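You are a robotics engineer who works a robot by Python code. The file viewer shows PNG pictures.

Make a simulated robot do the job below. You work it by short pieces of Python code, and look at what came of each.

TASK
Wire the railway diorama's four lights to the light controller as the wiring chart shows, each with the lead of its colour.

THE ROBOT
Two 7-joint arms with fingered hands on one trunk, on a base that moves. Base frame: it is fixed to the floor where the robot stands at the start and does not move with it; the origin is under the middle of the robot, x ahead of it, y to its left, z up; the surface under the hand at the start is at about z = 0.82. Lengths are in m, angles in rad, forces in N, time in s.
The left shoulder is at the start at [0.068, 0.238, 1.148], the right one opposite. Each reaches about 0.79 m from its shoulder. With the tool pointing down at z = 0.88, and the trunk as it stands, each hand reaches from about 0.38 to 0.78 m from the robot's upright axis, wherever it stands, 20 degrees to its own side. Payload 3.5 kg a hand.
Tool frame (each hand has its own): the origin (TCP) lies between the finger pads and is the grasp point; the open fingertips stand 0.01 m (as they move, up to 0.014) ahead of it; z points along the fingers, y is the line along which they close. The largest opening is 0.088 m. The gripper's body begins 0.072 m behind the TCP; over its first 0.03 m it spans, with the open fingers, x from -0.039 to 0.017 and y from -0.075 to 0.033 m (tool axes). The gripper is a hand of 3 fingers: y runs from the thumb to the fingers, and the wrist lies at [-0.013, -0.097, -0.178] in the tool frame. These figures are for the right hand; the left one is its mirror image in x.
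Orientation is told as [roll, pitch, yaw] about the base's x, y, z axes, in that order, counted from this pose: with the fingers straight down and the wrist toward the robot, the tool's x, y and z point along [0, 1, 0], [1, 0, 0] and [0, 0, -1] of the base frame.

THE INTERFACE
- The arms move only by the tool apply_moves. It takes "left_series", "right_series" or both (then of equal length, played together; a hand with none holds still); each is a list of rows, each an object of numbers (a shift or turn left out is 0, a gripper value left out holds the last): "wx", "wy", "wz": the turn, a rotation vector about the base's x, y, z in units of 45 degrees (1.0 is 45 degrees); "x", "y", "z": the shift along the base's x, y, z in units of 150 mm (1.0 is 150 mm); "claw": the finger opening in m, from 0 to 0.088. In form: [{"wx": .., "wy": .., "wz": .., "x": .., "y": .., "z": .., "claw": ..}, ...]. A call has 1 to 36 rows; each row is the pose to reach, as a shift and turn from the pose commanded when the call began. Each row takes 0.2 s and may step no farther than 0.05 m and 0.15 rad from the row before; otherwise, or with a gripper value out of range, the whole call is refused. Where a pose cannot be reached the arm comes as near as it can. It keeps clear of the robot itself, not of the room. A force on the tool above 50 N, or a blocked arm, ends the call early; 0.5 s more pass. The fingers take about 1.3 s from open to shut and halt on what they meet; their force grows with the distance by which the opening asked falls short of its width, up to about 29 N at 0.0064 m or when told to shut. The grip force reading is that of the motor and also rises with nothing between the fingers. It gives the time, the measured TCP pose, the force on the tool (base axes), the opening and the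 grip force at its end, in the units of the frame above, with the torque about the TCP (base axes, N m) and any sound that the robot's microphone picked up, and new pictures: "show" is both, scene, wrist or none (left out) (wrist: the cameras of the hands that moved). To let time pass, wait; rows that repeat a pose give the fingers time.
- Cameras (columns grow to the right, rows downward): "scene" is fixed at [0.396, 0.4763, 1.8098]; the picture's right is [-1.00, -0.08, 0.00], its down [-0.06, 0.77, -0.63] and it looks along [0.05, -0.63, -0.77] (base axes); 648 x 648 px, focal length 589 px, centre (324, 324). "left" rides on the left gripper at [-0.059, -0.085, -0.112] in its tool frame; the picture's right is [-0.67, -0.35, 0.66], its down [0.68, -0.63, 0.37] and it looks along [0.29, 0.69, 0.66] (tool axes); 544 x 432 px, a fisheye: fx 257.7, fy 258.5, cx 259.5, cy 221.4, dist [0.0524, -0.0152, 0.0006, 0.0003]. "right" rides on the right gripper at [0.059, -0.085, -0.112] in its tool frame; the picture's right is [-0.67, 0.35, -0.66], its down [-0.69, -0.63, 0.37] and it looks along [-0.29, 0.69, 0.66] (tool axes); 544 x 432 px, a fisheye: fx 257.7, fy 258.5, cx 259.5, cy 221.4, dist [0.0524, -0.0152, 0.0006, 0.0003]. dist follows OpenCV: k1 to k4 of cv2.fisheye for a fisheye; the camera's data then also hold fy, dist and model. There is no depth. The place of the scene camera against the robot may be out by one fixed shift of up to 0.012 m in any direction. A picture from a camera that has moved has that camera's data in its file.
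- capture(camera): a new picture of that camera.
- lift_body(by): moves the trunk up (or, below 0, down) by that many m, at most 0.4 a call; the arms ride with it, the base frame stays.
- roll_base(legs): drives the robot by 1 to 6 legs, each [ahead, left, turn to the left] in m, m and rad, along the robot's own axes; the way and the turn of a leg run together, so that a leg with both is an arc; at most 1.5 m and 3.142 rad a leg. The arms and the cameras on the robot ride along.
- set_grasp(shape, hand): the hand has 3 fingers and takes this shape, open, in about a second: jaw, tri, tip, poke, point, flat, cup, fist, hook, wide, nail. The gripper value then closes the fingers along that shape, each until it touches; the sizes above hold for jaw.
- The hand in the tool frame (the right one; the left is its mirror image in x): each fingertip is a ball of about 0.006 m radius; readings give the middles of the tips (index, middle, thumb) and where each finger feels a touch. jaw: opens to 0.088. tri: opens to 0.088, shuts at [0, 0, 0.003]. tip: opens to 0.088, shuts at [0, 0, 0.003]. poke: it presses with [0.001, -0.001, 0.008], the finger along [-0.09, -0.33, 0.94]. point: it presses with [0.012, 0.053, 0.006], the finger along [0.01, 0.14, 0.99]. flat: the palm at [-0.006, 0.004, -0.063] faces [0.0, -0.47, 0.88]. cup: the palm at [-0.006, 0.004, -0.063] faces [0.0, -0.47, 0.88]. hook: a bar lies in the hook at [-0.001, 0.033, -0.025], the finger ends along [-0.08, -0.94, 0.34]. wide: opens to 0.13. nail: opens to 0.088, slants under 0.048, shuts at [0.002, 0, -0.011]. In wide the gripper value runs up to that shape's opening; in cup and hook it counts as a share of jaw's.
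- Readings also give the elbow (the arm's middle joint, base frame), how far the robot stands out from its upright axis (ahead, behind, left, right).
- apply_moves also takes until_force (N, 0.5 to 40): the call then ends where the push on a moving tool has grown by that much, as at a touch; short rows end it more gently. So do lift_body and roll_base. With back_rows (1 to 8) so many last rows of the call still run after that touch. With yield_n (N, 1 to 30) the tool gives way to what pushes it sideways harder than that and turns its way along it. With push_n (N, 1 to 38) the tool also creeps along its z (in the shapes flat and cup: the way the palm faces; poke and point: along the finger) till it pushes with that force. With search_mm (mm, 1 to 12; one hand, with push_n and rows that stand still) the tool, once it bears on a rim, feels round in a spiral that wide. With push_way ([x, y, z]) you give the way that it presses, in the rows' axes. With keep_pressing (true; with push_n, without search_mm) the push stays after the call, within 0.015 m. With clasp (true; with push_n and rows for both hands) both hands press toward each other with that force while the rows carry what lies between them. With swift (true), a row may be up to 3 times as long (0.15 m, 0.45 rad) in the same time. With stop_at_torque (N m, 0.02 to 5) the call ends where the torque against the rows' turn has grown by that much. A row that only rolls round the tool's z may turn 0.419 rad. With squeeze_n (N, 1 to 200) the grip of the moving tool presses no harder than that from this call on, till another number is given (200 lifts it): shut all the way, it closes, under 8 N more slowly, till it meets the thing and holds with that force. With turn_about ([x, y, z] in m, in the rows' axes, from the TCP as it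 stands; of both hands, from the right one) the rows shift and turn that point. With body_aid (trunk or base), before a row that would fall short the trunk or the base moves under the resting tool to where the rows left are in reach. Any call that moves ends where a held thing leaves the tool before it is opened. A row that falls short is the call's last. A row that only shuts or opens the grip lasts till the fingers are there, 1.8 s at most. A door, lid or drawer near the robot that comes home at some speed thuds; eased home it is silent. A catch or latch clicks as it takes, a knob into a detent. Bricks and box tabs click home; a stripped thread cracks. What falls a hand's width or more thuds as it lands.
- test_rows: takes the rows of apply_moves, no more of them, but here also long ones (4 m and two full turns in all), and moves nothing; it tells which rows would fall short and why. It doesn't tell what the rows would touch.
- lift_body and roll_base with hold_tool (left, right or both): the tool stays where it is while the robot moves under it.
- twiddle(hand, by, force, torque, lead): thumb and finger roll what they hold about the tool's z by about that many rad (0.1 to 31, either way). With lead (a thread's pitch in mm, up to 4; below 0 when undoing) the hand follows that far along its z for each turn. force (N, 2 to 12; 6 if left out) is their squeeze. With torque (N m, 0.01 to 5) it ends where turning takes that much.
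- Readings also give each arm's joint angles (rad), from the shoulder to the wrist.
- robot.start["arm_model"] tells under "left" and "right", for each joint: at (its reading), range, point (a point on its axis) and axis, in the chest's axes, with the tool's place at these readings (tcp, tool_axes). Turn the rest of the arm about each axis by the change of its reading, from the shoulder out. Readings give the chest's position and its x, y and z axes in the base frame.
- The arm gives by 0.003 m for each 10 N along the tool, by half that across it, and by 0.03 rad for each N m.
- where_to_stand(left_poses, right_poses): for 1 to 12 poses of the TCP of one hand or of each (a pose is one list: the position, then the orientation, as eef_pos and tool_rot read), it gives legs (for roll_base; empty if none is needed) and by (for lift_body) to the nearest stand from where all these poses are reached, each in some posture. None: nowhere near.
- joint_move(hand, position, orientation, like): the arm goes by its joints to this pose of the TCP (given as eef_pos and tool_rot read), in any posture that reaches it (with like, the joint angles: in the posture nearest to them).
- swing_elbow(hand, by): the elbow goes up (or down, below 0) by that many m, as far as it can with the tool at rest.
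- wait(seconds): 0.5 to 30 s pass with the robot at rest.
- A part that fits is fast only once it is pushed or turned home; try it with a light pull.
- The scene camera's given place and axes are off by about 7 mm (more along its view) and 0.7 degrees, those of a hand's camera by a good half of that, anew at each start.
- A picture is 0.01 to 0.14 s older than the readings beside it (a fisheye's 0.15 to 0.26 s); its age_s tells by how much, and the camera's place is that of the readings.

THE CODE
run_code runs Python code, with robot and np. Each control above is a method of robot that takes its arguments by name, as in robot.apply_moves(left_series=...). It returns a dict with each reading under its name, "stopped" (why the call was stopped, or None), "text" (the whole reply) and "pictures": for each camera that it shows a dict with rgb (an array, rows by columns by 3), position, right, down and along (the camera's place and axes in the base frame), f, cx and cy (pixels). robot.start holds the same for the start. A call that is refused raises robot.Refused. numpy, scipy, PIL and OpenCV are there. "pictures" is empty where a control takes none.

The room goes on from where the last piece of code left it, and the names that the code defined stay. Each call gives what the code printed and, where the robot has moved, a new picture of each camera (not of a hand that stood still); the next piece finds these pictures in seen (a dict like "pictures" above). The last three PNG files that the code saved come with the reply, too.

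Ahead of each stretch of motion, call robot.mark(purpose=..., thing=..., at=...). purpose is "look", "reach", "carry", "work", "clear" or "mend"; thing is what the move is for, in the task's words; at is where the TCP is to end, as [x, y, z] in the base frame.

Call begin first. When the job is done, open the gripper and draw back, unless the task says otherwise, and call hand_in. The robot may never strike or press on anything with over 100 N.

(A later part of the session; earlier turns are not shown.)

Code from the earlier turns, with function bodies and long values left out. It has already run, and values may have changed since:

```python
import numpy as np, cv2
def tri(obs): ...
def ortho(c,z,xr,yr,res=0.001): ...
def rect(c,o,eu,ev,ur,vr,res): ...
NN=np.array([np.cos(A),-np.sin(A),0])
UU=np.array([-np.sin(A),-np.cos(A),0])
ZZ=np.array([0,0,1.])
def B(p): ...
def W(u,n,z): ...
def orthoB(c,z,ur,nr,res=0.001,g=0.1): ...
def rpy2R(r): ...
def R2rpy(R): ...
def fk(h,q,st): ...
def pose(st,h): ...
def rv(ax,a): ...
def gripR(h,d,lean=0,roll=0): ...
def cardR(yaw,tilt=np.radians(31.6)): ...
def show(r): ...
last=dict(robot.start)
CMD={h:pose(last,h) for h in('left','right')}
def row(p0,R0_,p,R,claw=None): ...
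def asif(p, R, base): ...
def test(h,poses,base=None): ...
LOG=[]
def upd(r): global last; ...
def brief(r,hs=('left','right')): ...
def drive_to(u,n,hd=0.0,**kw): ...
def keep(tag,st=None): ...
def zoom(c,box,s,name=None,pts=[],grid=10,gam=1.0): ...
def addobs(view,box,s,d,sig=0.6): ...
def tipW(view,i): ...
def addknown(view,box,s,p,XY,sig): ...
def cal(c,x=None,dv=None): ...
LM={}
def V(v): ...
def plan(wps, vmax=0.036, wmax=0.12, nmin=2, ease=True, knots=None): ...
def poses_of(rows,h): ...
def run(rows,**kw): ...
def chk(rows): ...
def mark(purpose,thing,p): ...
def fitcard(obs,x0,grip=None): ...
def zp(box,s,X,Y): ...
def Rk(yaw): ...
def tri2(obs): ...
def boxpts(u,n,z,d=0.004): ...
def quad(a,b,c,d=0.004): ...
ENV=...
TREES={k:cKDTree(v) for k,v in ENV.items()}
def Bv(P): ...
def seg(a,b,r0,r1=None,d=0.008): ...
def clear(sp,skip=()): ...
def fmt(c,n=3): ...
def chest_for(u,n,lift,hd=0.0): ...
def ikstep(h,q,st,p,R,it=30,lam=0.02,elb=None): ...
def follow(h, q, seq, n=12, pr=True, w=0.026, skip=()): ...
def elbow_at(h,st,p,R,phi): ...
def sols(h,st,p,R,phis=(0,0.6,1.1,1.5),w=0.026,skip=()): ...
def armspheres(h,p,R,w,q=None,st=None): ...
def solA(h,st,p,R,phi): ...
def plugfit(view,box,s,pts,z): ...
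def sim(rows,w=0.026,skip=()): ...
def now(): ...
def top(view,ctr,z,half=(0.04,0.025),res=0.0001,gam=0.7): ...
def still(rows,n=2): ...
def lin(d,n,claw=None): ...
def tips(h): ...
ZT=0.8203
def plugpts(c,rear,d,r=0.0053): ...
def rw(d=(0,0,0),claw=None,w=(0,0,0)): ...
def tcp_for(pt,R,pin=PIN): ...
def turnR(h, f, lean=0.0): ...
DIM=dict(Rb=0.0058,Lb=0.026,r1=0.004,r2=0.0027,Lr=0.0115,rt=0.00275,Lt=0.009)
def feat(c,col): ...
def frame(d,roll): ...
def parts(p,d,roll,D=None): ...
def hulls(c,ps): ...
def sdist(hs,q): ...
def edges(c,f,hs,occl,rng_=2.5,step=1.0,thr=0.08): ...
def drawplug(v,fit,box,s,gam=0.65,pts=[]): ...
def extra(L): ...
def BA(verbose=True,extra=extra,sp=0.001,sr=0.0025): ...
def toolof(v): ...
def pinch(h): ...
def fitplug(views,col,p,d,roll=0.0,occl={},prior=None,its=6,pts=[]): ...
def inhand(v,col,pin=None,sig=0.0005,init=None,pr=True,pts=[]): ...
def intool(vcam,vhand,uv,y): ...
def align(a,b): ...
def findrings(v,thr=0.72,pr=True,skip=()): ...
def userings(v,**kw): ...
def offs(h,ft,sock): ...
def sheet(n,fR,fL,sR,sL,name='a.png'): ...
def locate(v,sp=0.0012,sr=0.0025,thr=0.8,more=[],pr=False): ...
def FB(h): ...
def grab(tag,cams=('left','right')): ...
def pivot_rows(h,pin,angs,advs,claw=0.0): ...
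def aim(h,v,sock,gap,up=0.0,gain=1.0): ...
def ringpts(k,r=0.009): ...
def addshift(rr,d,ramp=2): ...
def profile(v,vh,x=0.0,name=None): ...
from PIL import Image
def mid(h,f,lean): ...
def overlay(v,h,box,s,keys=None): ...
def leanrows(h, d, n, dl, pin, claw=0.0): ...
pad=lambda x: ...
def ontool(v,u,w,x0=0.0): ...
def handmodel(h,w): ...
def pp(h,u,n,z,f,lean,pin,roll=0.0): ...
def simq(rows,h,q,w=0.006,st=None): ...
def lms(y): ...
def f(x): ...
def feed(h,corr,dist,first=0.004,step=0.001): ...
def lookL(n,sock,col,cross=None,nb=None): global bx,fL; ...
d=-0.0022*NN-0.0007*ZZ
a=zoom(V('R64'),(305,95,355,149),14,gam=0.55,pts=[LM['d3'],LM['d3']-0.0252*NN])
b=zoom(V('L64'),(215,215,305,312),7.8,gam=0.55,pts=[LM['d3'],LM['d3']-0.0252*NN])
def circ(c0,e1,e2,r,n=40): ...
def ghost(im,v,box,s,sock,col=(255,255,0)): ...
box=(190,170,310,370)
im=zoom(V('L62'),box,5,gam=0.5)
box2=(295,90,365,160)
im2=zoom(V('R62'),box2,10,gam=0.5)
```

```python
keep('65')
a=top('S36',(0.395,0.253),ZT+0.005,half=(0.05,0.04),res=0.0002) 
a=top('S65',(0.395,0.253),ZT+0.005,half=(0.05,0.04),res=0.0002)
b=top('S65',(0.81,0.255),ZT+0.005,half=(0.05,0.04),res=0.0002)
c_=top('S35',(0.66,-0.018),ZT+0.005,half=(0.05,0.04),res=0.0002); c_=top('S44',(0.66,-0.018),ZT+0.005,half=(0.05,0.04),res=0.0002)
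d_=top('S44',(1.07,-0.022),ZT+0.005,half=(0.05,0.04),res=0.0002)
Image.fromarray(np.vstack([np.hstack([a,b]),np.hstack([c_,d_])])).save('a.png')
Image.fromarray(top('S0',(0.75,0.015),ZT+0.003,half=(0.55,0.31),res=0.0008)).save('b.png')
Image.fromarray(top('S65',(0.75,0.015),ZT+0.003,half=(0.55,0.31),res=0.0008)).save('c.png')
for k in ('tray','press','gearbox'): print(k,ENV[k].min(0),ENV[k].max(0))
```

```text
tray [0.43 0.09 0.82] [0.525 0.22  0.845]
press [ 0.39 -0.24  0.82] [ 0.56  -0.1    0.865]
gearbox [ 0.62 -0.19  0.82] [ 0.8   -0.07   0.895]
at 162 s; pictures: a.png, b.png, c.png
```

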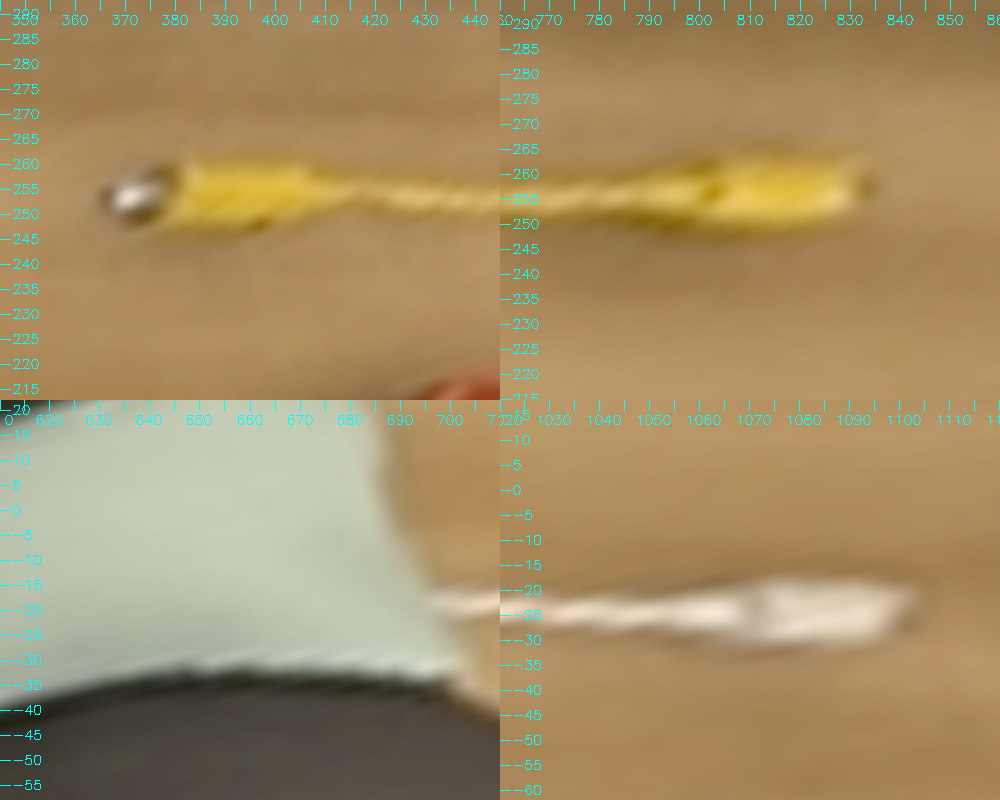

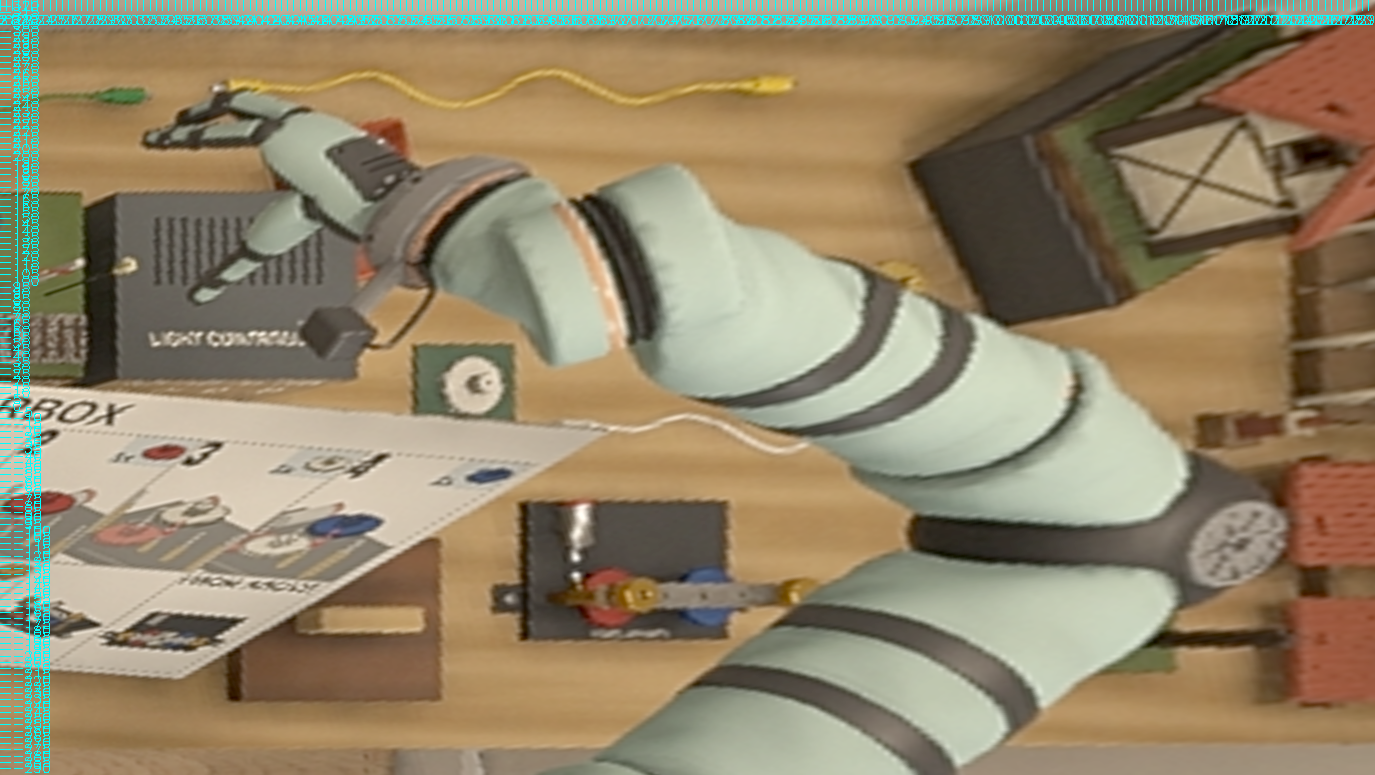

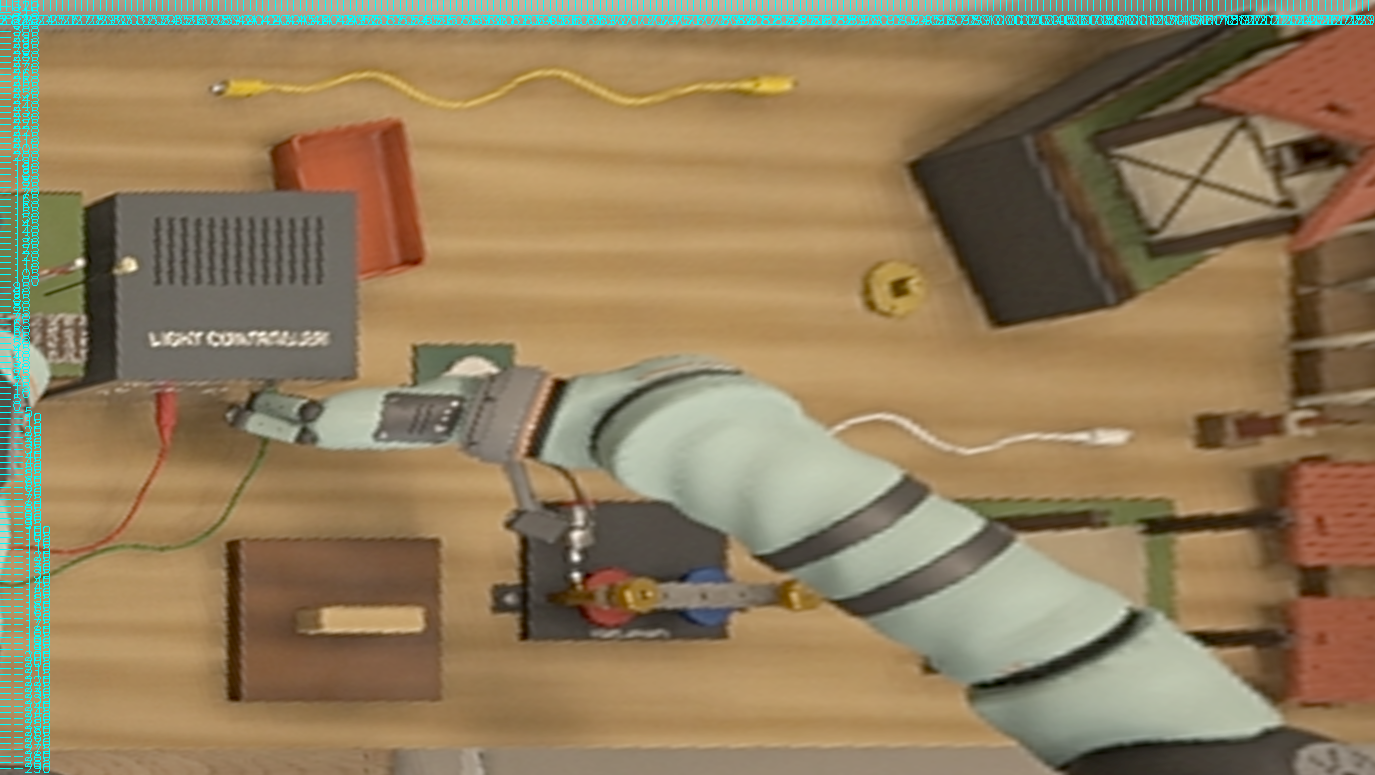

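```python
from scipy.spatial import cKDTree
def quadprism(c,z0,z1,d=0.006):
    c=np.array(c); o=[]
    for a,b in zip(c,np.roll(c,-1,0)):
        n=max(2,int(np.linalg.norm(b-a)/d))
        for z in np.arange(z0,z1+1e-6,d): o.append(np.c_[np.linspace(a,b,n),np.full(n,z)])
    for s in np.linspace(0,1,25):
        o.append(np.c_[np.linspace(c[0]*(1-s)+c[3]*s,c[1]*(1-s)+c[2]*s,25),np.full(25,z1)])
    return np.vstack(o)
hb=[(0.93,0.198),(1.0,0.063),(1.18,0.155),(1.11,0.29)]
ENV['house']=np.vstack([quadprism(hb,ZT,0.96),quadprism([(0.965,0.16),(0.995,0.11),(1.16,0.19),(1.13,0.25)],0.96,1.0),boxpts((1.05,1.10),(0.19,0.225),(1.0,1.05))])
ENV['posts']=np.vstack([boxpts((u-0.007,u+0.007),(n-0.007,n+0.007),(ZT,0.925)) for u in(0.966,1.107) for n in(-0.097,-0.187)]+[boxpts((0.945,1.13),(-0.21,-0.074),(ZT,0.835),0.008)])
for k in('house','posts'): TREES[k]=cKDTree(ENV[k])
pl,Rl=CMD['left']; pr_,Rr=CMD['right']
def ori(h,f,lean,roll=0): return pp(h,0,0,0,f,lean,[0,0,0],roll)[1]
wl=[(pl+0.03*ZZ-0.008*NN,Rl,None),(W(0.085,-0.035,0.945),ori('left',0.85,0.25),None),(W(0.02,-0.04,0.99),ori('left',0.5,0.22),None)]
wr=[(pr_+0.03*ZZ-0.008*NN,Rr,None),(W(0.37,-0.03,0.945),ori('right',0.85,0.27),None),(W(0.345,-0.025,0.99),ori('right',0.5,0.22),None)]
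rows=plan({'left':wl,'right':wr},vmax=0.03)
rows['left_series']=[rw(claw=0.02)]+rows['left_series']; rows['right_series']=[rw()]+rows['right_series']
chk(rows); ql=simq(rows,'left',last['left_joint angles'],0.02); qr=simq(rows,'right',last['right_joint angles'],0.02)
st0={k:last[k] for k in('chest axes','chest position')}; st1=dict(st0); sh=(0.60-0.096)*UU; st1['chest position']=np.array(st0['chest position'])+sh
yL=W(0.3965,0.2545,ZT+0.006); yR=W(0.809,0.2565,ZT+0.006)
RyL=gripR('left',-UU,0.25,-0.04); RyR=gripR('right',UU,0.25,-0.04)
pyL=tcp_for(yL,RyL,[-0.003,-0.001,-0.0108]); pyR=tcp_for(yR,RyR,[0.003,-0.001,-0.0108])
for h,q,w_,p,R in (('left',ql,wl,pyL,RyL),('right',qr,wr,pyR,RyR)):
    a,b,_=w_[-1]
    follow(h,q,[(a,b,st0),(a+sh,b,st1),((a+sh)*0.3+p*0.7+0.1*ZZ,ori(h,0.1,0.24,-0.03),st1),(p+0.05*ZZ-0.008*NN,R,st1),(p,R,st1)],w=0.02)
```

```text
12 rows: ['every row is in reach']
left q [ 2.1   1.08 -1.86  2.32  1.25 -1.    1.4 ] q6 range [-1.   -0.01] err 0.0000 elb [-0.283 -0.167  1.297] path palm/dio 10 end fing/signal 93 fing/dio 97 fing/hut 112
right q [ 1.35  1.65 -1.2   2.31  1.54 -0.95  0.56] q6 range [-0.95 -0.7 ] err 0.0000 elb [ 0.613 -0.293  1.214] path palm/ctl 17 end fing/ctl 97 palm/ctl 138 fing/lamp 143
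  left [ 0.524 -0.04   0.99 ] q [ 2.1   1.08 -1.86  2.32  1.25 -1.    1.4 ] err 0.000 0.000 elb [ 0.22 -0.17  1.3 ] | path fing/signal 80 | end fing/gearbox 131 fing/ctl 148 fing/press 157
  left [0.431 0.167 0.969] q [ 1.96  0.88 -1.94  1.54  1.45 -1.02  1.37] err 0.000 0.000 elb [ 0.26 -0.13  1.26] | path fing/ctl 75 | end fing/ctl 75 fing/wall 89 palm/wall 107
  left [0.391 0.248 0.867] q [ 1.68  0.6  -1.93  0.91  1.47 -0.86  1.18] err 0.000 0.000 elb [ 0.32 -0.1   1.15] | path fing/wall 6 | end fing/wall 6 palm/wall 25 fing/tray 39
  left [0.391 0.256 0.817] q [ 1.56  0.47 -1.92  0.67  1.48 -0.77  1.07] err 0.000 0.000 elb [ 0.34 -0.1   1.11] | path fing/wall -2 | end fing/wall -2 palm/wall 17 fing/tray 20
  right [ 0.849 -0.025  0.99 ] q [ 1.35  1.65 -1.2   2.31  1.54 -0.95  0.56] err 0.000 0.000 elb [ 1.12 -0.29  1.21] | path fing/ctl 97 | end fing/posts 114 fing/gearbox 116 palm/gearbox 149
  right [0.825 0.173 0.969] q [ 1.51  1.   -1.29  1.54  1.34 -1.34  1.16] err 0.000 0.000 elb [ 1.01 -0.14  1.16] | path fing/wall 83 | end fing/wall 83 palm/wall 101 fing/house 108
  right [0.815 0.25  0.867] q [ 1.44  0.6  -1.35  0.88  1.17 -1.12  1.07] err 0.000 0.000 elb [ 0.91 -0.1   1.1 ] | path fing/wall 4 | end fing/wall 4 palm/wall 23 flange/wall 69
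  right [0.815 0.258 0.817] q [ 1.4   0.47 -1.37  0.64  1.13 -0.95  0.97] err 0.000 0.000 elb [ 0.87 -0.11  1.07] | path fing/wall -4 | end fing/wall -4 palm/wall 15 palm/table 41
at 162 s; pictures: scene
```

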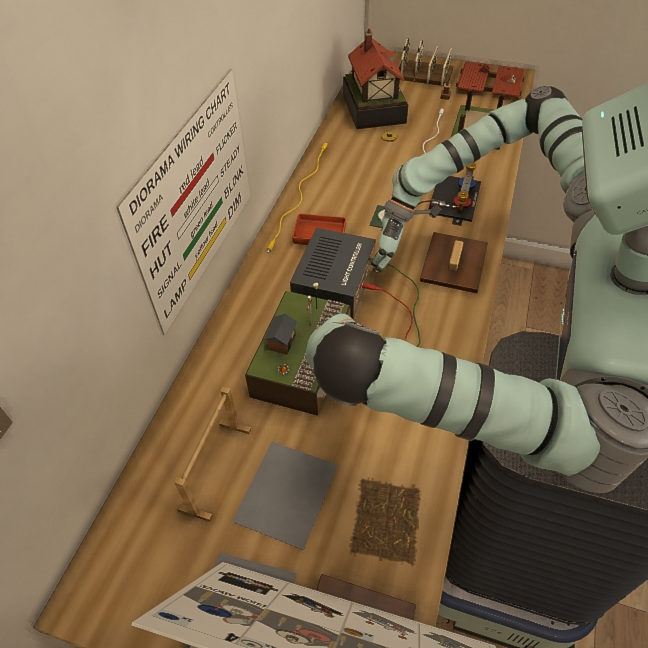

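```python
mark('clear','green lead',wl[-1][0])
r=run(rows); now()
print(robot.where_to_stand(left_poses=[list(map(float,pyL))+list(map(float,R2rpy(RyL)))],right_poses=[list(map(float,pyR))+list(map(float,R2rpy(RyR)))])['text'])
grab('66')
for v in ('L66','R66'): locate(v,pr=True)
```

```text
t 167.8 stopped: None | base [ 0.096  -0.4696] -0.003 chest [-0.0074, -0.0966, 1.1452]
  left B [ 0.0218 -0.0437  0.9902] rot [0.222, 0.003, -1.022] F [0.3, 0.7, 0.2] T [-0.03, -0.03, -0.01] w 0.0204 g 0.1 elb [-0.2775 -0.1709  1.3045] q [2.135, 1.065, -1.899, 2.337, 1.239, -0.983, 1.429]
  right B [ 0.3445 -0.0262  0.9908] rot [-0.222, 0.002, 0.552] F [0.2, 0.7, -0.2] T [0.01, -0.01, 0.0] w 0.0228 g 0.0 elb [ 0.6173 -0.2981  1.2087] q [1.307, 1.651, -1.138, 2.32, 1.553, -0.972, 0.569]
  >> left joints allow a turn about the tool's z of: [0.349, -1.222]
  >> right joints allow a turn about the tool's z of: [1.396, -1.92]
left fing/signal 95 fing/dio 99 fing/hut 115
right fing/ctl 97 palm/ctl 139 fing/lamp 142
legs: [[0.075, -0.375, 0.0]]
by: -0.1
L66 d1 score 0.80 du 0.0 dz 0.2 [330.6 261. ]
L66 d2 score 0.96 du 0.0 dz -0.0 [332.9 224.5]
L66 d3 score 0.78 du 0.0 dz 0.2 [334.  189.9]
L66 d4 score 0.96 du 0.0 dz -0.0 [334.6 158.1]
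L66 c1 score 0.91 du -0.5 dz 0.2 [333.6  89.6]
L66 c3 score 0.92 du 0.0 dz -0.0 [331.5  50.7]
L66 ['d2', 'd4', 'c1', 'c3'] dv [-0.5  3.   0.2  0.5  0.3 -1.6] res [-0.   0.1 -0.   0.1  0.1 -0.2 -0.   0. ]
R66 d1 score 0.64 du 1.0 dz 0.2 [171.   52.4]
R66 d2 score 0.93 du 0.0 dz -0.0 [169.3  71.3]
R66 d3 score 0.76 du 0.8 dz 0.2 [168.   93.8]
R66 d4 score 0.94 du 0.0 dz -0.3 [166.6 119. ]
R66 c1 score 0.89 du 0.0 dz 0.2 [166.5 201.8]
R66 c3 score 0.89 du 0.3 dz -0.0 [171.1 277.7]
R66 ['d2', 'd4', 'c1', 'c3'] dv [ 1.9  1.1 -0.2  0.3 -0.5 -0.2] res [-0.   0.   0.1 -0.  -0.1  0.1  0.  -0.2]
at 168 s; pictures: scene, right, left
```

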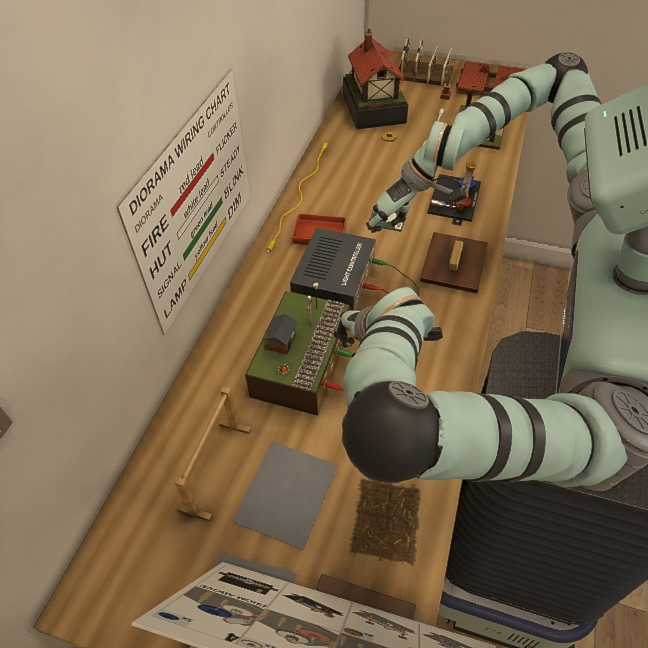

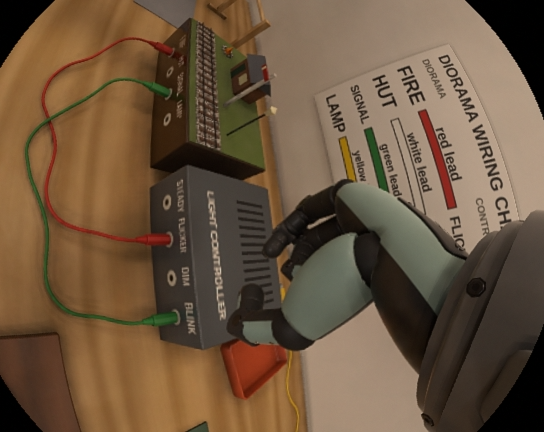

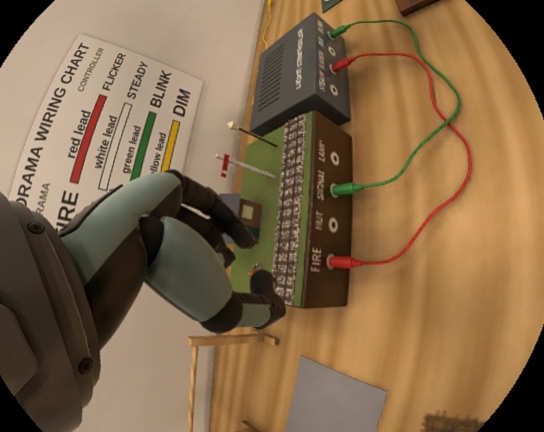

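```python
keep('67')
mark('reach','yellow lead',pyR)
r=drive_to(0.60,-0.471); LOG.append(r['text']); brief(r); now()
```

```text
t 171.2 stopped: None | base [ 0.603  -0.4691] 0.002 chest [-0.1249, -0.588, 1.1461]
  left B [ 0.524  -0.0423  0.99  ] rot [0.224, 0.002, -1.017] F [-0.2, 0.4, -0.6] T [0.01, 0.01, -0.01] w 0.0204 g 0.0 elb [ 0.2241 -0.1739  1.3056] q [2.136, 1.065, -1.899, 2.337, 1.239, -0.983, 1.428]
  right B [ 0.8477 -0.0243  0.9909] rot [-0.22, 0.0, 0.556] F [0.3, -0.3, -0.1] T [0.01, -0.02, 0.03] w 0.0228 g 0.0 elb [ 1.114  -0.2929  1.2115] q [1.307, 1.653, -1.138, 2.32, 1.553, -0.97, 0.567]
left fing/gearbox 130 fing/ctl 149 fing/press 156
right fing/posts 115 fing/gearbox 116 palm/gearbox 150
at 171 s; pictures: scene, right, left
```

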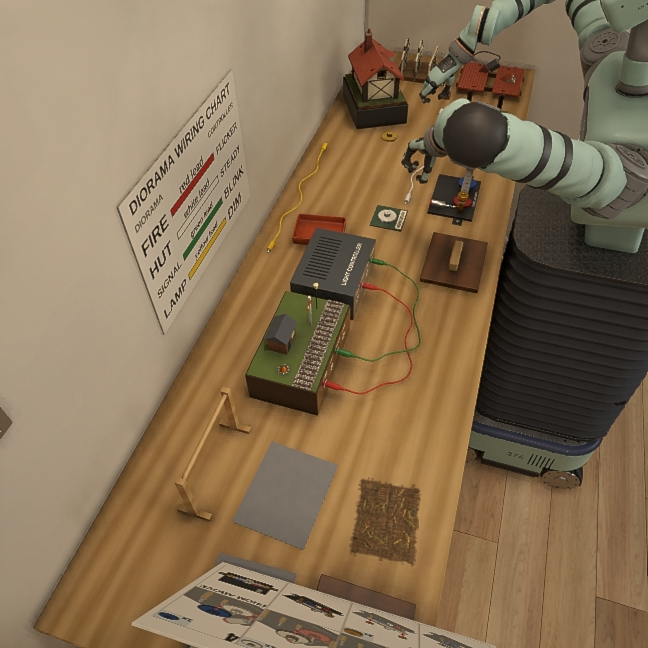

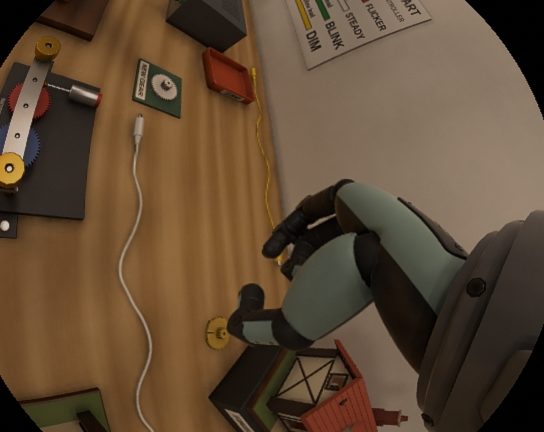

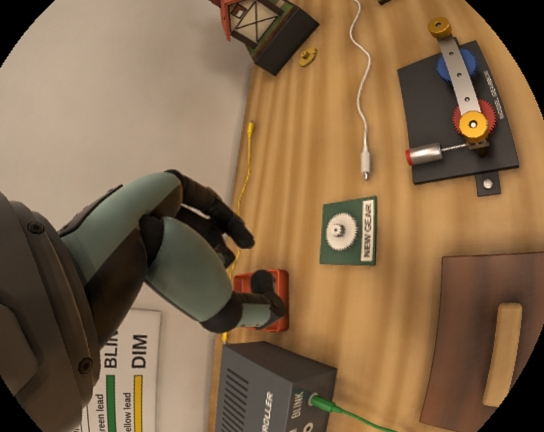

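```python
keep('68'); grab('69')
a=top('R69',(0.395,0.26),ZT+0.005,half=(0.05,0.05),res=0.0002); b=top('L69',(0.81,0.26),ZT+0.005,half=(0.05,0.05),res=0.0002)
c_=top('L69',(0.66,-0.018),ZT+0.005,half=(0.05,0.04),res=0.0002); d_=top('R69',(0.66,-0.018),ZT+0.005,half=(0.05,0.04),res=0.0002)
Image.fromarray(np.vstack([np.hstack([a,b]),np.hstack([c_,d_])])).save('a.png')
wl=[(W(0.435,0.15,0.975),ori('left',0.12,0.24,-0.03),0.019),(pyL+0.04*ZZ-0.012*NN,RyL,0.019)]
wr=[(W(0.825,0.15,0.965),ori('right',0.12,0.24,-0.03),0.019),(pyR+0.04*ZZ-0.013*NN,RyR,0.019)]
rows=plan({'left':wl,'right':wr}); chk(rows); sim(rows,0.02)
```

```text
11 rows: ['every row is in reach']
left q [ 1.67  0.57 -1.97  0.88  1.48 -0.82  1.18] err 0.0000 elb [ 0.321 -0.098  1.152] path fing/wall 10 end fing/wall 10 palm/wall 29 fing/tray 33
right q [ 1.41  0.6  -1.31  0.89  1.12 -1.12  1.09] err 0.0000 elb [ 0.91  -0.109  1.092] path fing/wall 9 end fing/wall 9 palm/wall 28 flange/wall 74
at 171 s; pictures: scene, a.png
```

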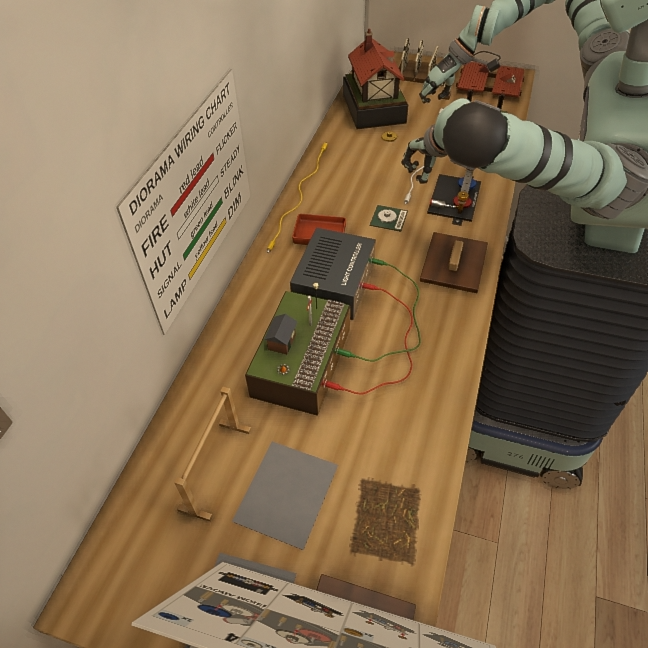

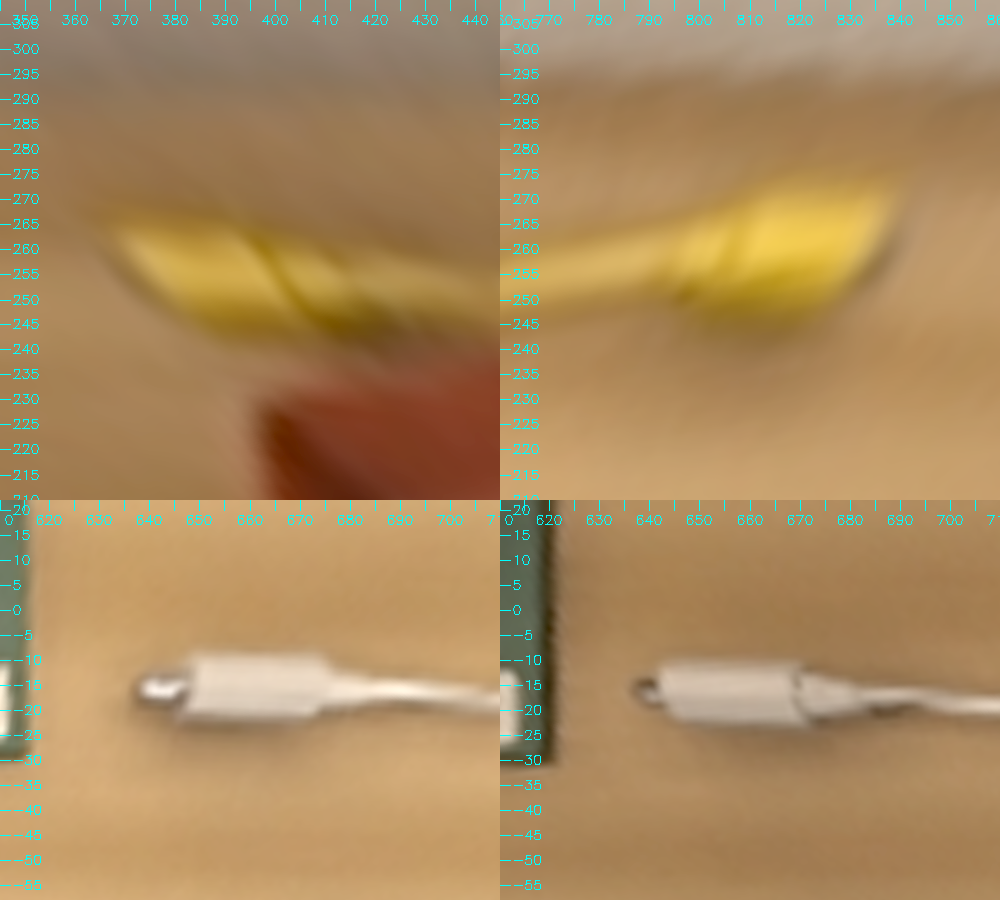

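```python
r=run(rows); now(); grab('70')
a=top('L70',(0.395,0.265),ZT+0.005,half=(0.045,0.045),res=0.00015)
b=top('R70',(0.812,0.265),ZT+0.005,half=(0.045,0.045),res=0.00015)
Image.fromarray(np.hstack([a,b])).save('a.png')
def onTable(v,col,u,n,d):
    ft=fitplug([v],col,W(u,n,ZT+0.0055),d,0.0,{},lambda p,d,r:np.r_[(p[2]-ZT-0.0055)/0.0002,d[2]/0.01])
    print(v,'rear',B(ft[0]),'dir',np.round([ft[1]@e for e in (UU,NN,ZZ)],3),'roll %.2f rms %.2f n %d'%(ft[2],ft[5],len(ft[4][v]))); return ft
```

```text
t 174.4 stopped: None | base [ 0.6028 -0.4691] 0.002 chest [-0.1227, -0.5871, 1.146]
  left B [0.3926 0.2409 0.8559] rot [0.252, -0.039, -0.233] F [1.5, -0.7, 0.0] T [-0.01, 0.02, 0.01] w 0.0202 g 0.0 elb [ 0.3133 -0.0994  1.1587] q [1.682, 0.602, -1.958, 0.951, 1.433, -0.848, 1.241]
  right B [0.8152 0.2438 0.8558] rot [-0.254, -0.037, -0.231] F [0.2, 0.3, 0.3] T [0.03, 0.04, 0.02] w 0.0198 g 0.1 elb [ 0.9161 -0.1095  1.0915] q [1.389, 0.628, -1.278, 0.955, 1.105, -1.164, 1.11]
  >> left joints allow a turn about the tool's z of: [0.873, -0.698]
  >> right joints allow a turn about the tool's z of: [0.698, -0.873]
left fing/wall 13 fing/tray 31 palm/wall 32
right fing/wall 11 palm/wall 29 flange/wall 75
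at 174 s; pictures: scene, right, left, a.png
```

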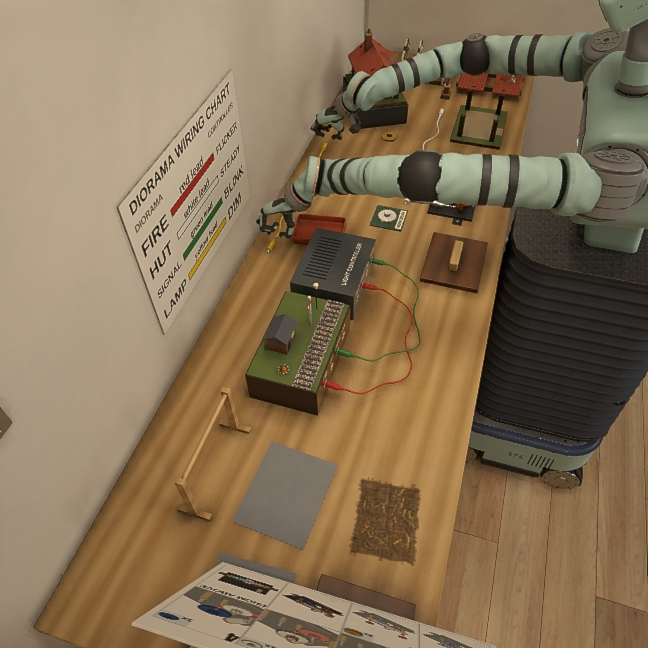

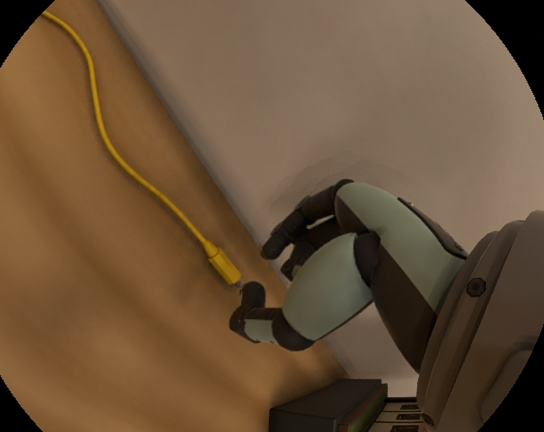

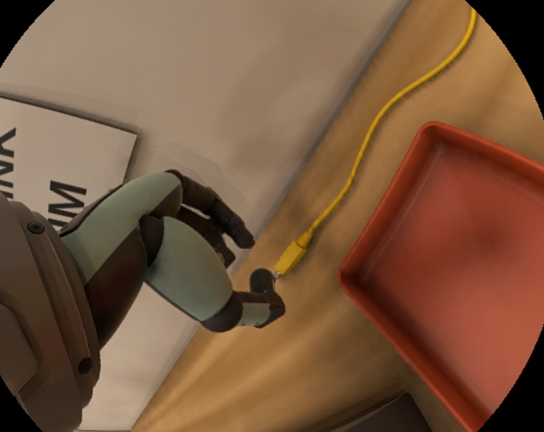

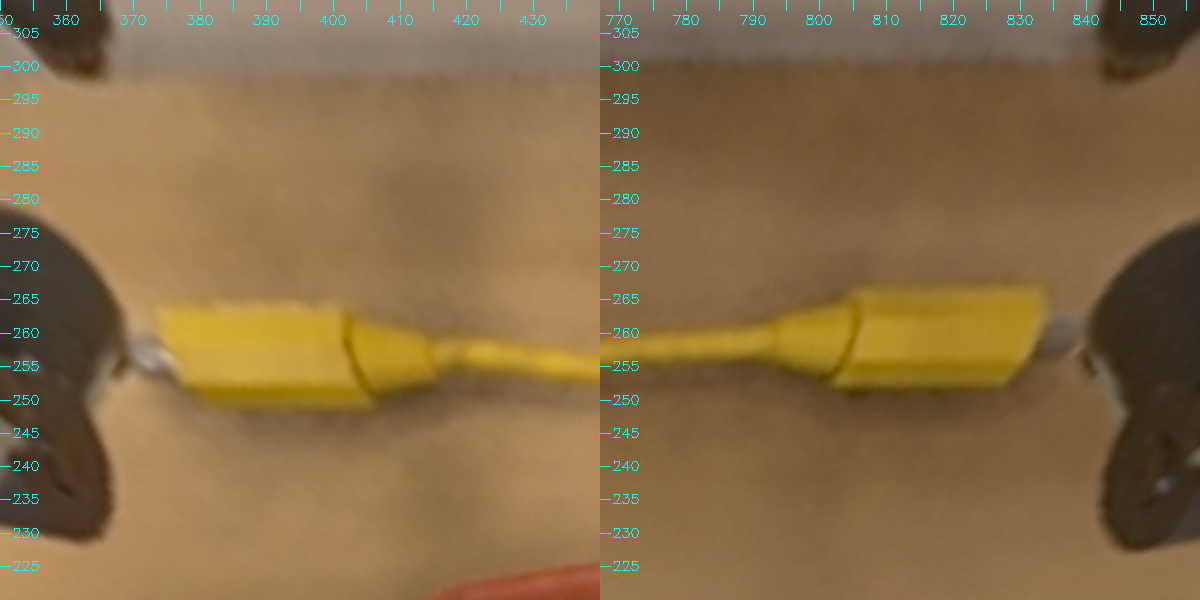

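```python
fl=onTable('L70','yellow',0.4035,0.2565,-UU); fr=onTable('R70','yellow',0.8035,0.2592,UU)
def gpose(h,ft,lean,roll,ahead=0.0065):
    d=ft[1]-ft[1][2]*ZZ; g=ft[0]+ahead*d; g[2]=ZT+0.006; R=gripR(h,d,lean,roll)
    return tcp_for(g,R,[-0.003 if h=='left' else 0.003,-0.001,-0.0108]),R,g
pyL,RyL,yL=gpose('left',fl,0.25,-0.03); pyR,RyR,yR=gpose('right',fr,0.25,-0.04)
rows=plan({'left':[(pyL+0.02*ZZ-0.003*NN,RyL,None),(pyL+0.009*ZZ-0.0015*NN,RyL,None)],'right':[(pyR+0.02*ZZ-0.003*NN,RyR,None),(pyR+0.009*ZZ-0.0015*NN,RyR,None)]},vmax=0.008); sim(rows,0.02)
r=run(rows); tips('left'); tips('right'); grab('71')
for h,g in(('left',yL),('right',yR)):
    p,R=CMD[h]; tp=[p+R@np.array(t) for t in last[h+'_fingertips']]; print(h,[np.round(B(t),4) for t in tp],'mid',B((tp[0]+tp[2])/2),'goal',B(g))
a=top('L71',(0.395,0.257),ZT+0.005,half=(0.03,0.025),res=0.0001)
b=top('R71',(0.812,0.259),ZT+0.005,half=(0.03,0.025),res=0.0001)
Image.fromarray(np.hstack([a,b])).save('a.png')
```

```text
L70 rear [0.405  0.2554 0.8258] dir [-1.     0.011 -0.003] roll 0.04 rms 0.70 n 116
R70 rear [0.8032 0.2586 0.8258] dir [ 1.     0.009 -0.007] roll -0.23 rms 0.74 n 119
left q [ 1.58  0.47 -1.91  0.67  1.51 -0.78  1.03] err 0.0000 elb [ 0.341 -0.097  1.114] path fing/wall -1 end fing/wall -1 palm/wall 17 fing/tray 22
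right q [ 1.38  0.49 -1.29  0.68  1.09 -0.99  0.95] err 0.0000 elb [ 0.88  -0.106  1.073] path fing/wall -4 end fing/wall -4 palm/wall 14 palm/table 50
t 176.6 stopped: None | base [ 0.6028 -0.4691] 0.002 chest [-0.1227, -0.5871, 1.146]
  left B [0.3924 0.2574 0.8263] rot [0.249, -0.035, -0.242] F [0.3, -0.3, -0.4] T [0.0, 0.03, 0.02] w 0.0202 g 0.0 elb [ 0.3363 -0.0969  1.1179] q [1.583, 0.487, -1.908, 0.702, 1.485, -0.789, 1.059]
  right B [0.8152 0.2593 0.8276] rot [-0.25, -0.043, -0.222] F [-0.1, -0.4, 0.8] T [-0.01, 0.0, 0.0] w 0.0198 g 0.1 elb [ 0.8868 -0.1104  1.0758] q [1.374, 0.515, -1.278, 0.726, 1.073, -1.016, 0.983]
  >> left joints allow a turn about the tool's z of: [0.349, -0.524]
  >> right joints allow a turn about the tool's z of: [0.524, -0.524]
   left tips [[-0.0024, 0.0165, -0.0112], [0.0066, -0.0032, -0.0399], [-0.002, -0.0161, -0.0101]] touch None
   right tips [[0.0015, 0.0155, -0.0111], [-0.0073, -0.003, -0.0408], [0.0015, -0.0157, -0.0106]] touch None
left [array([0.3977, 0.2735, 0.8371]), array([0.3958, 0.2528, 0.8665]), array([0.3967, 0.241 , 0.835 ])] mid [0.3972 0.2572 0.8361] goal [0.3985 0.2554 0.8263]
right [array([0.8109, 0.2743, 0.8386]), array([0.8123, 0.2545, 0.8688]), array([0.8113, 0.2431, 0.8368])] mid [0.8111 0.2587 0.8377] goal [0.8097 0.2586 0.8263]
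at 177 s; pictures: scene, right, left, a.png
```

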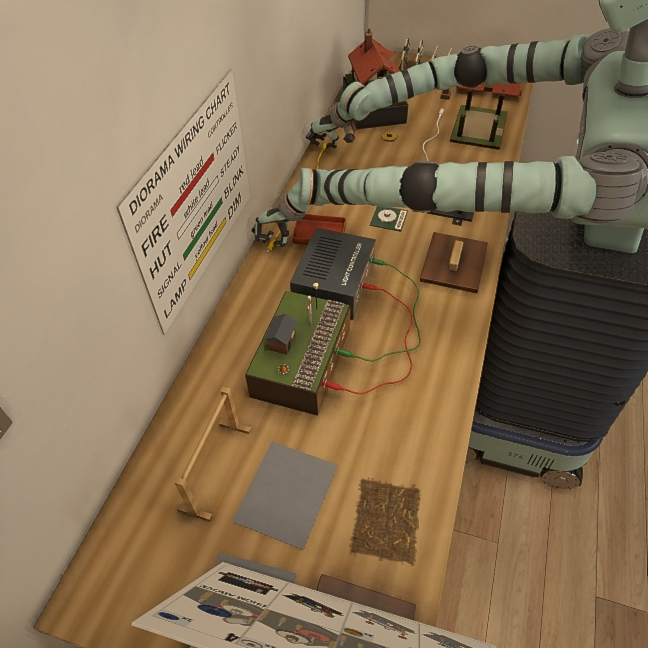

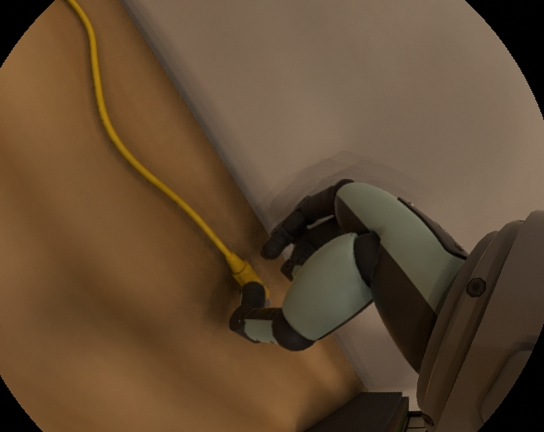

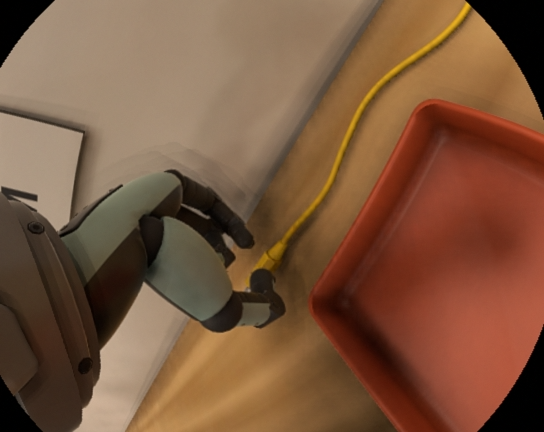

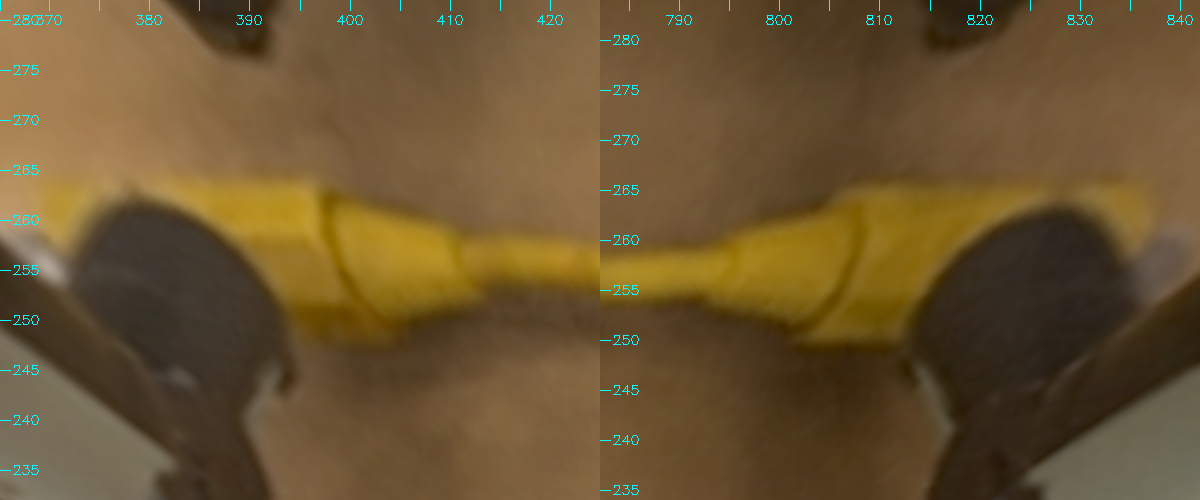

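```python
rl=addshift(lin(-0.0105*ZZ,7),-0.0028*UU-0.001*NN); rr=addshift(lin(-0.012*ZZ,7),0.0007*UU-0.0015*NN)
r=run({'left_series':rl,'right_series':rr},until_force=2.5); tips('left'); tips('right')
r=run({'left_series':[rw()]*4,'right_series':[rw()]*4},push_n=5,push_way=[0,0,-1]); tips('left'); tips('right')
grab('72')
a=top('L72',(0.395,0.257),ZT+0.005,half=(0.03,0.025),res=0.0001)
b=top('R72',(0.812,0.259),ZT+0.005,half=(0.03,0.025),res=0.0001)
Image.fromarray(np.hstack([a,b])).save('a.png')
ok=True
for h in('left','right'):
    p,R=CMD[h]; tp=[p+R@np.array(t) for t in last[h+'_fingertips']]; print(h,[np.round(B(t),4) for t in tp]); ok&=max(tp[0][2],tp[2][2])<0.8295
if ok:
    r=run({'left_series':[rw(claw=0.0)],'right_series':[rw(claw=0.0)]},push_n=5,push_way=[0,0,-1],squeeze_n=5); tips('left'); tips('right')
    r=run({'left_series':[rw(claw=0.0)]*3,'right_series':[rw(claw=0.0)]*3},push_n=6,push_way=[0,0,-1],squeeze_n=14); tips('left'); tips('right')
    grab('73')
    a=zoom(V('L73'),(200,200,340,340),5,gam=0.7); b=zoom(V('R73'),(190,210,330,350),5,gam=0.7)
    Image.fromarray(np.hstack([a,b])).save('b.png')
```

```text
t 178.7 stopped: stopped in row 7 (right hand): the force on the tool changed by as much as was asked; the commanded pose now lies on the row's line, as far along as the tool got | base [ 0.6028 -0.4691] 0.002 chest [-0.1227, -0.5871, 1.146]
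  left B [0.3885 0.2563 0.8183] rot [0.249, -0.035, -0.242] F [-0.6, 0.1, -0.6] T [0.01, 0.01, 0.0] w 0.0201 g 0.0 elb [ 0.3379 -0.0995  1.1128] q [1.569, 0.489, -1.908, 0.7, 1.471, -0.777, 1.063]
  right B [0.8138 0.2588 0.8159] rot [-0.251, -0.041, -0.222] F [-0.5, -0.2, 1.0] T [0.01, 0.0, -0.02] w 0.0195 g 0.0 elb [ 0.8828 -0.109   1.0672] q [1.361, 0.496, -1.279, 0.696, 1.059, -0.99, 0.97]
  >> left joints allow a turn about the tool's z of: [0.175, -0.524]
  >> right joints allow a turn about the tool's z of: [0.524, -0.349]
  >> stopped in row 7 (right hand): the force on the tool changed by as much as was asked; the commanded pose now lies on the row's line, as far along as the tool got
   left tips [[-0.0024, 0.0165, -0.0112], [0.0066, -0.0032, -0.0399], [-0.002, -0.0161, -0.0101]] touch None
   right tips [[0.0015, 0.0155, -0.0111], [-0.0073, -0.003, -0.0408], [0.0017, -0.0161, -0.0121]] touch [None, None, [0.0059, -0.0118, -0.0053]]
t 179.9 stopped: None | base [ 0.6028 -0.4691] 0.002 chest [-0.1229, -0.5853, 1.1465]
  left B [0.3887 0.2558 0.8155] rot [0.249, -0.035, -0.242] F [0.6, 0.4, 5.1] T [-0.03, 0.02, 0.0] w 0.0206 g 0.1 elb [ 0.3365 -0.1017  1.1109] q [1.559, 0.48, -1.902, 0.684, 1.47, -0.771, 1.054]
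  right B [0.8142 0.2576 0.8168] rot [-0.248, -0.044, -0.223] F [0.2, 0.0, 6.6] T [0.06, 0.0, -0.01] w 0.0187 g 0.0 elb [ 0.8808 -0.1085  1.0673] q [1.36, 0.49, -1.278, 0.684, 1.059, -0.983, 0.963]
  >> left joints allow a turn about the tool's z of: [0.175, -0.524]
  >> right joints allow a turn about the tool's z of: [0.524, -0.349]
   left tips [[-0.0024, 0.0165, -0.0112], [0.0066, -0.0032, -0.0399], [-0.0002, -0.0162, -0.0129]] touch [[-0.005, 0.0126, -0.0048], None, [-0.0063, -0.0128, -0.0061]]
   right tips [[0.0016, 0.0143, -0.0101], [-0.0073, -0.003, -0.0408], [0.0022, -0.0148, -0.012]] touch [[0.0051, 0.012, -0.0035], None, [0.0057, -0.013, -0.0063]]
left [array([0.3939, 0.2719, 0.8263]), array([0.3921, 0.2512, 0.8557]), array([0.3919, 0.2392, 0.8274])]
right [array([0.81  , 0.2714, 0.8268]), array([0.8113, 0.2528, 0.858 ]), array([0.8092, 0.2423, 0.8272])]
t 180.7 stopped: None | base [ 0.6028 -0.4691] 0.002 chest [-0.1226, -0.5854, 1.1465]
  left B [0.3893 0.2557 0.817 ] rot [0.249, -0.034, -0.241] F [1.4, -0.7, 4.9] T [-0.06, 0.0, 0.01] w 0.012 g 2.7 elb [ 0.3365 -0.1017  1.1109] q [1.56, 0.48, -1.902, 0.684, 1.47, -0.77, 1.056]
  right B [0.8143 0.2581 0.8168] rot [-0.248, -0.044, -0.223] F [2.1, -1.0, 5.7] T [0.03, -0.04, -0.03] w 0.0112 g 3.9 elb [ 0.8808 -0.1085  1.0673] q [1.36, 0.49, -1.278, 0.684, 1.058, -0.983, 0.965]
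  >> left joints allow a turn about the tool's z of: [0.175, -0.524]
  >> right joints allow a turn about the tool's z of: [0.524, -0.349]
   left tips [[-0.0026, 0.0105, -0.0109], [0.0066, -0.0032, -0.0399], [-0.0017, -0.0123, -0.0119]] touch [[-0.005, 0.0064, -0.0067], None, [-0.0035, -0.0072, -0.0091]]
   right tips [[0.0023, 0.0102, -0.0112], [-0.0073, -0.003, -0.0408], [0.0015, -0.0118, -0.0119]] touch [[0.0048, 0.0058, -0.0071], None, [0.0035, -0.0069, -0.0089]]
t 181.8 stopped: None | base [ 0.6028 -0.4691] 0.002 chest [-0.1233, -0.5853, 1.1465]
  left B [0.3893 0.2557 0.8157] rot [0.249, -0.037, -0.241] F [0.2, -0.6, 5.6] T [-0.06, 0.0, -0.01] w 0.0086 g 14.1 elb [ 0.337  -0.0996  1.1058] q [1.557, 0.476, -1.902, 0.677, 1.468, -0.768, 1.052]
  right B [0.8146 0.2584 0.8147] rot [-0.248, -0.045, -0.222] F [1.5, 0.4, 5.3] T [0.05, -0.02, 0.06] w 0.0086 g 13.8 elb [ 0.8793 -0.1089  1.0677] q [1.36, 0.483, -1.278, 0.67, 1.058, -0.974, 0.956]
  >> left joints allow a turn about the tool's z of: [0.175, -0.524]
  >> right joints allow a turn about the tool's z of: [0.349, -0.349]
   left tips [[-0.0022, 0.0081, -0.0121], [0.0061, -0.0033, -0.0463], [-0.0027, -0.0109, -0.0127]] touch [[-0.0027, 0.0046, -0.0101], None, [-0.0025, -0.0071, -0.0116]]
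   right tips [[0.0036, 0.0082, -0.0126], [-0.0066, -0.0033, -0.0467], [0.0021, -0.0111, -0.0125]] touch [[0.0033, 0.0045, -0.0089], None, [0.0016, -0.0075, -0.0119]]
at 182 s; pictures: scene, right, left, a.png, b.png
```

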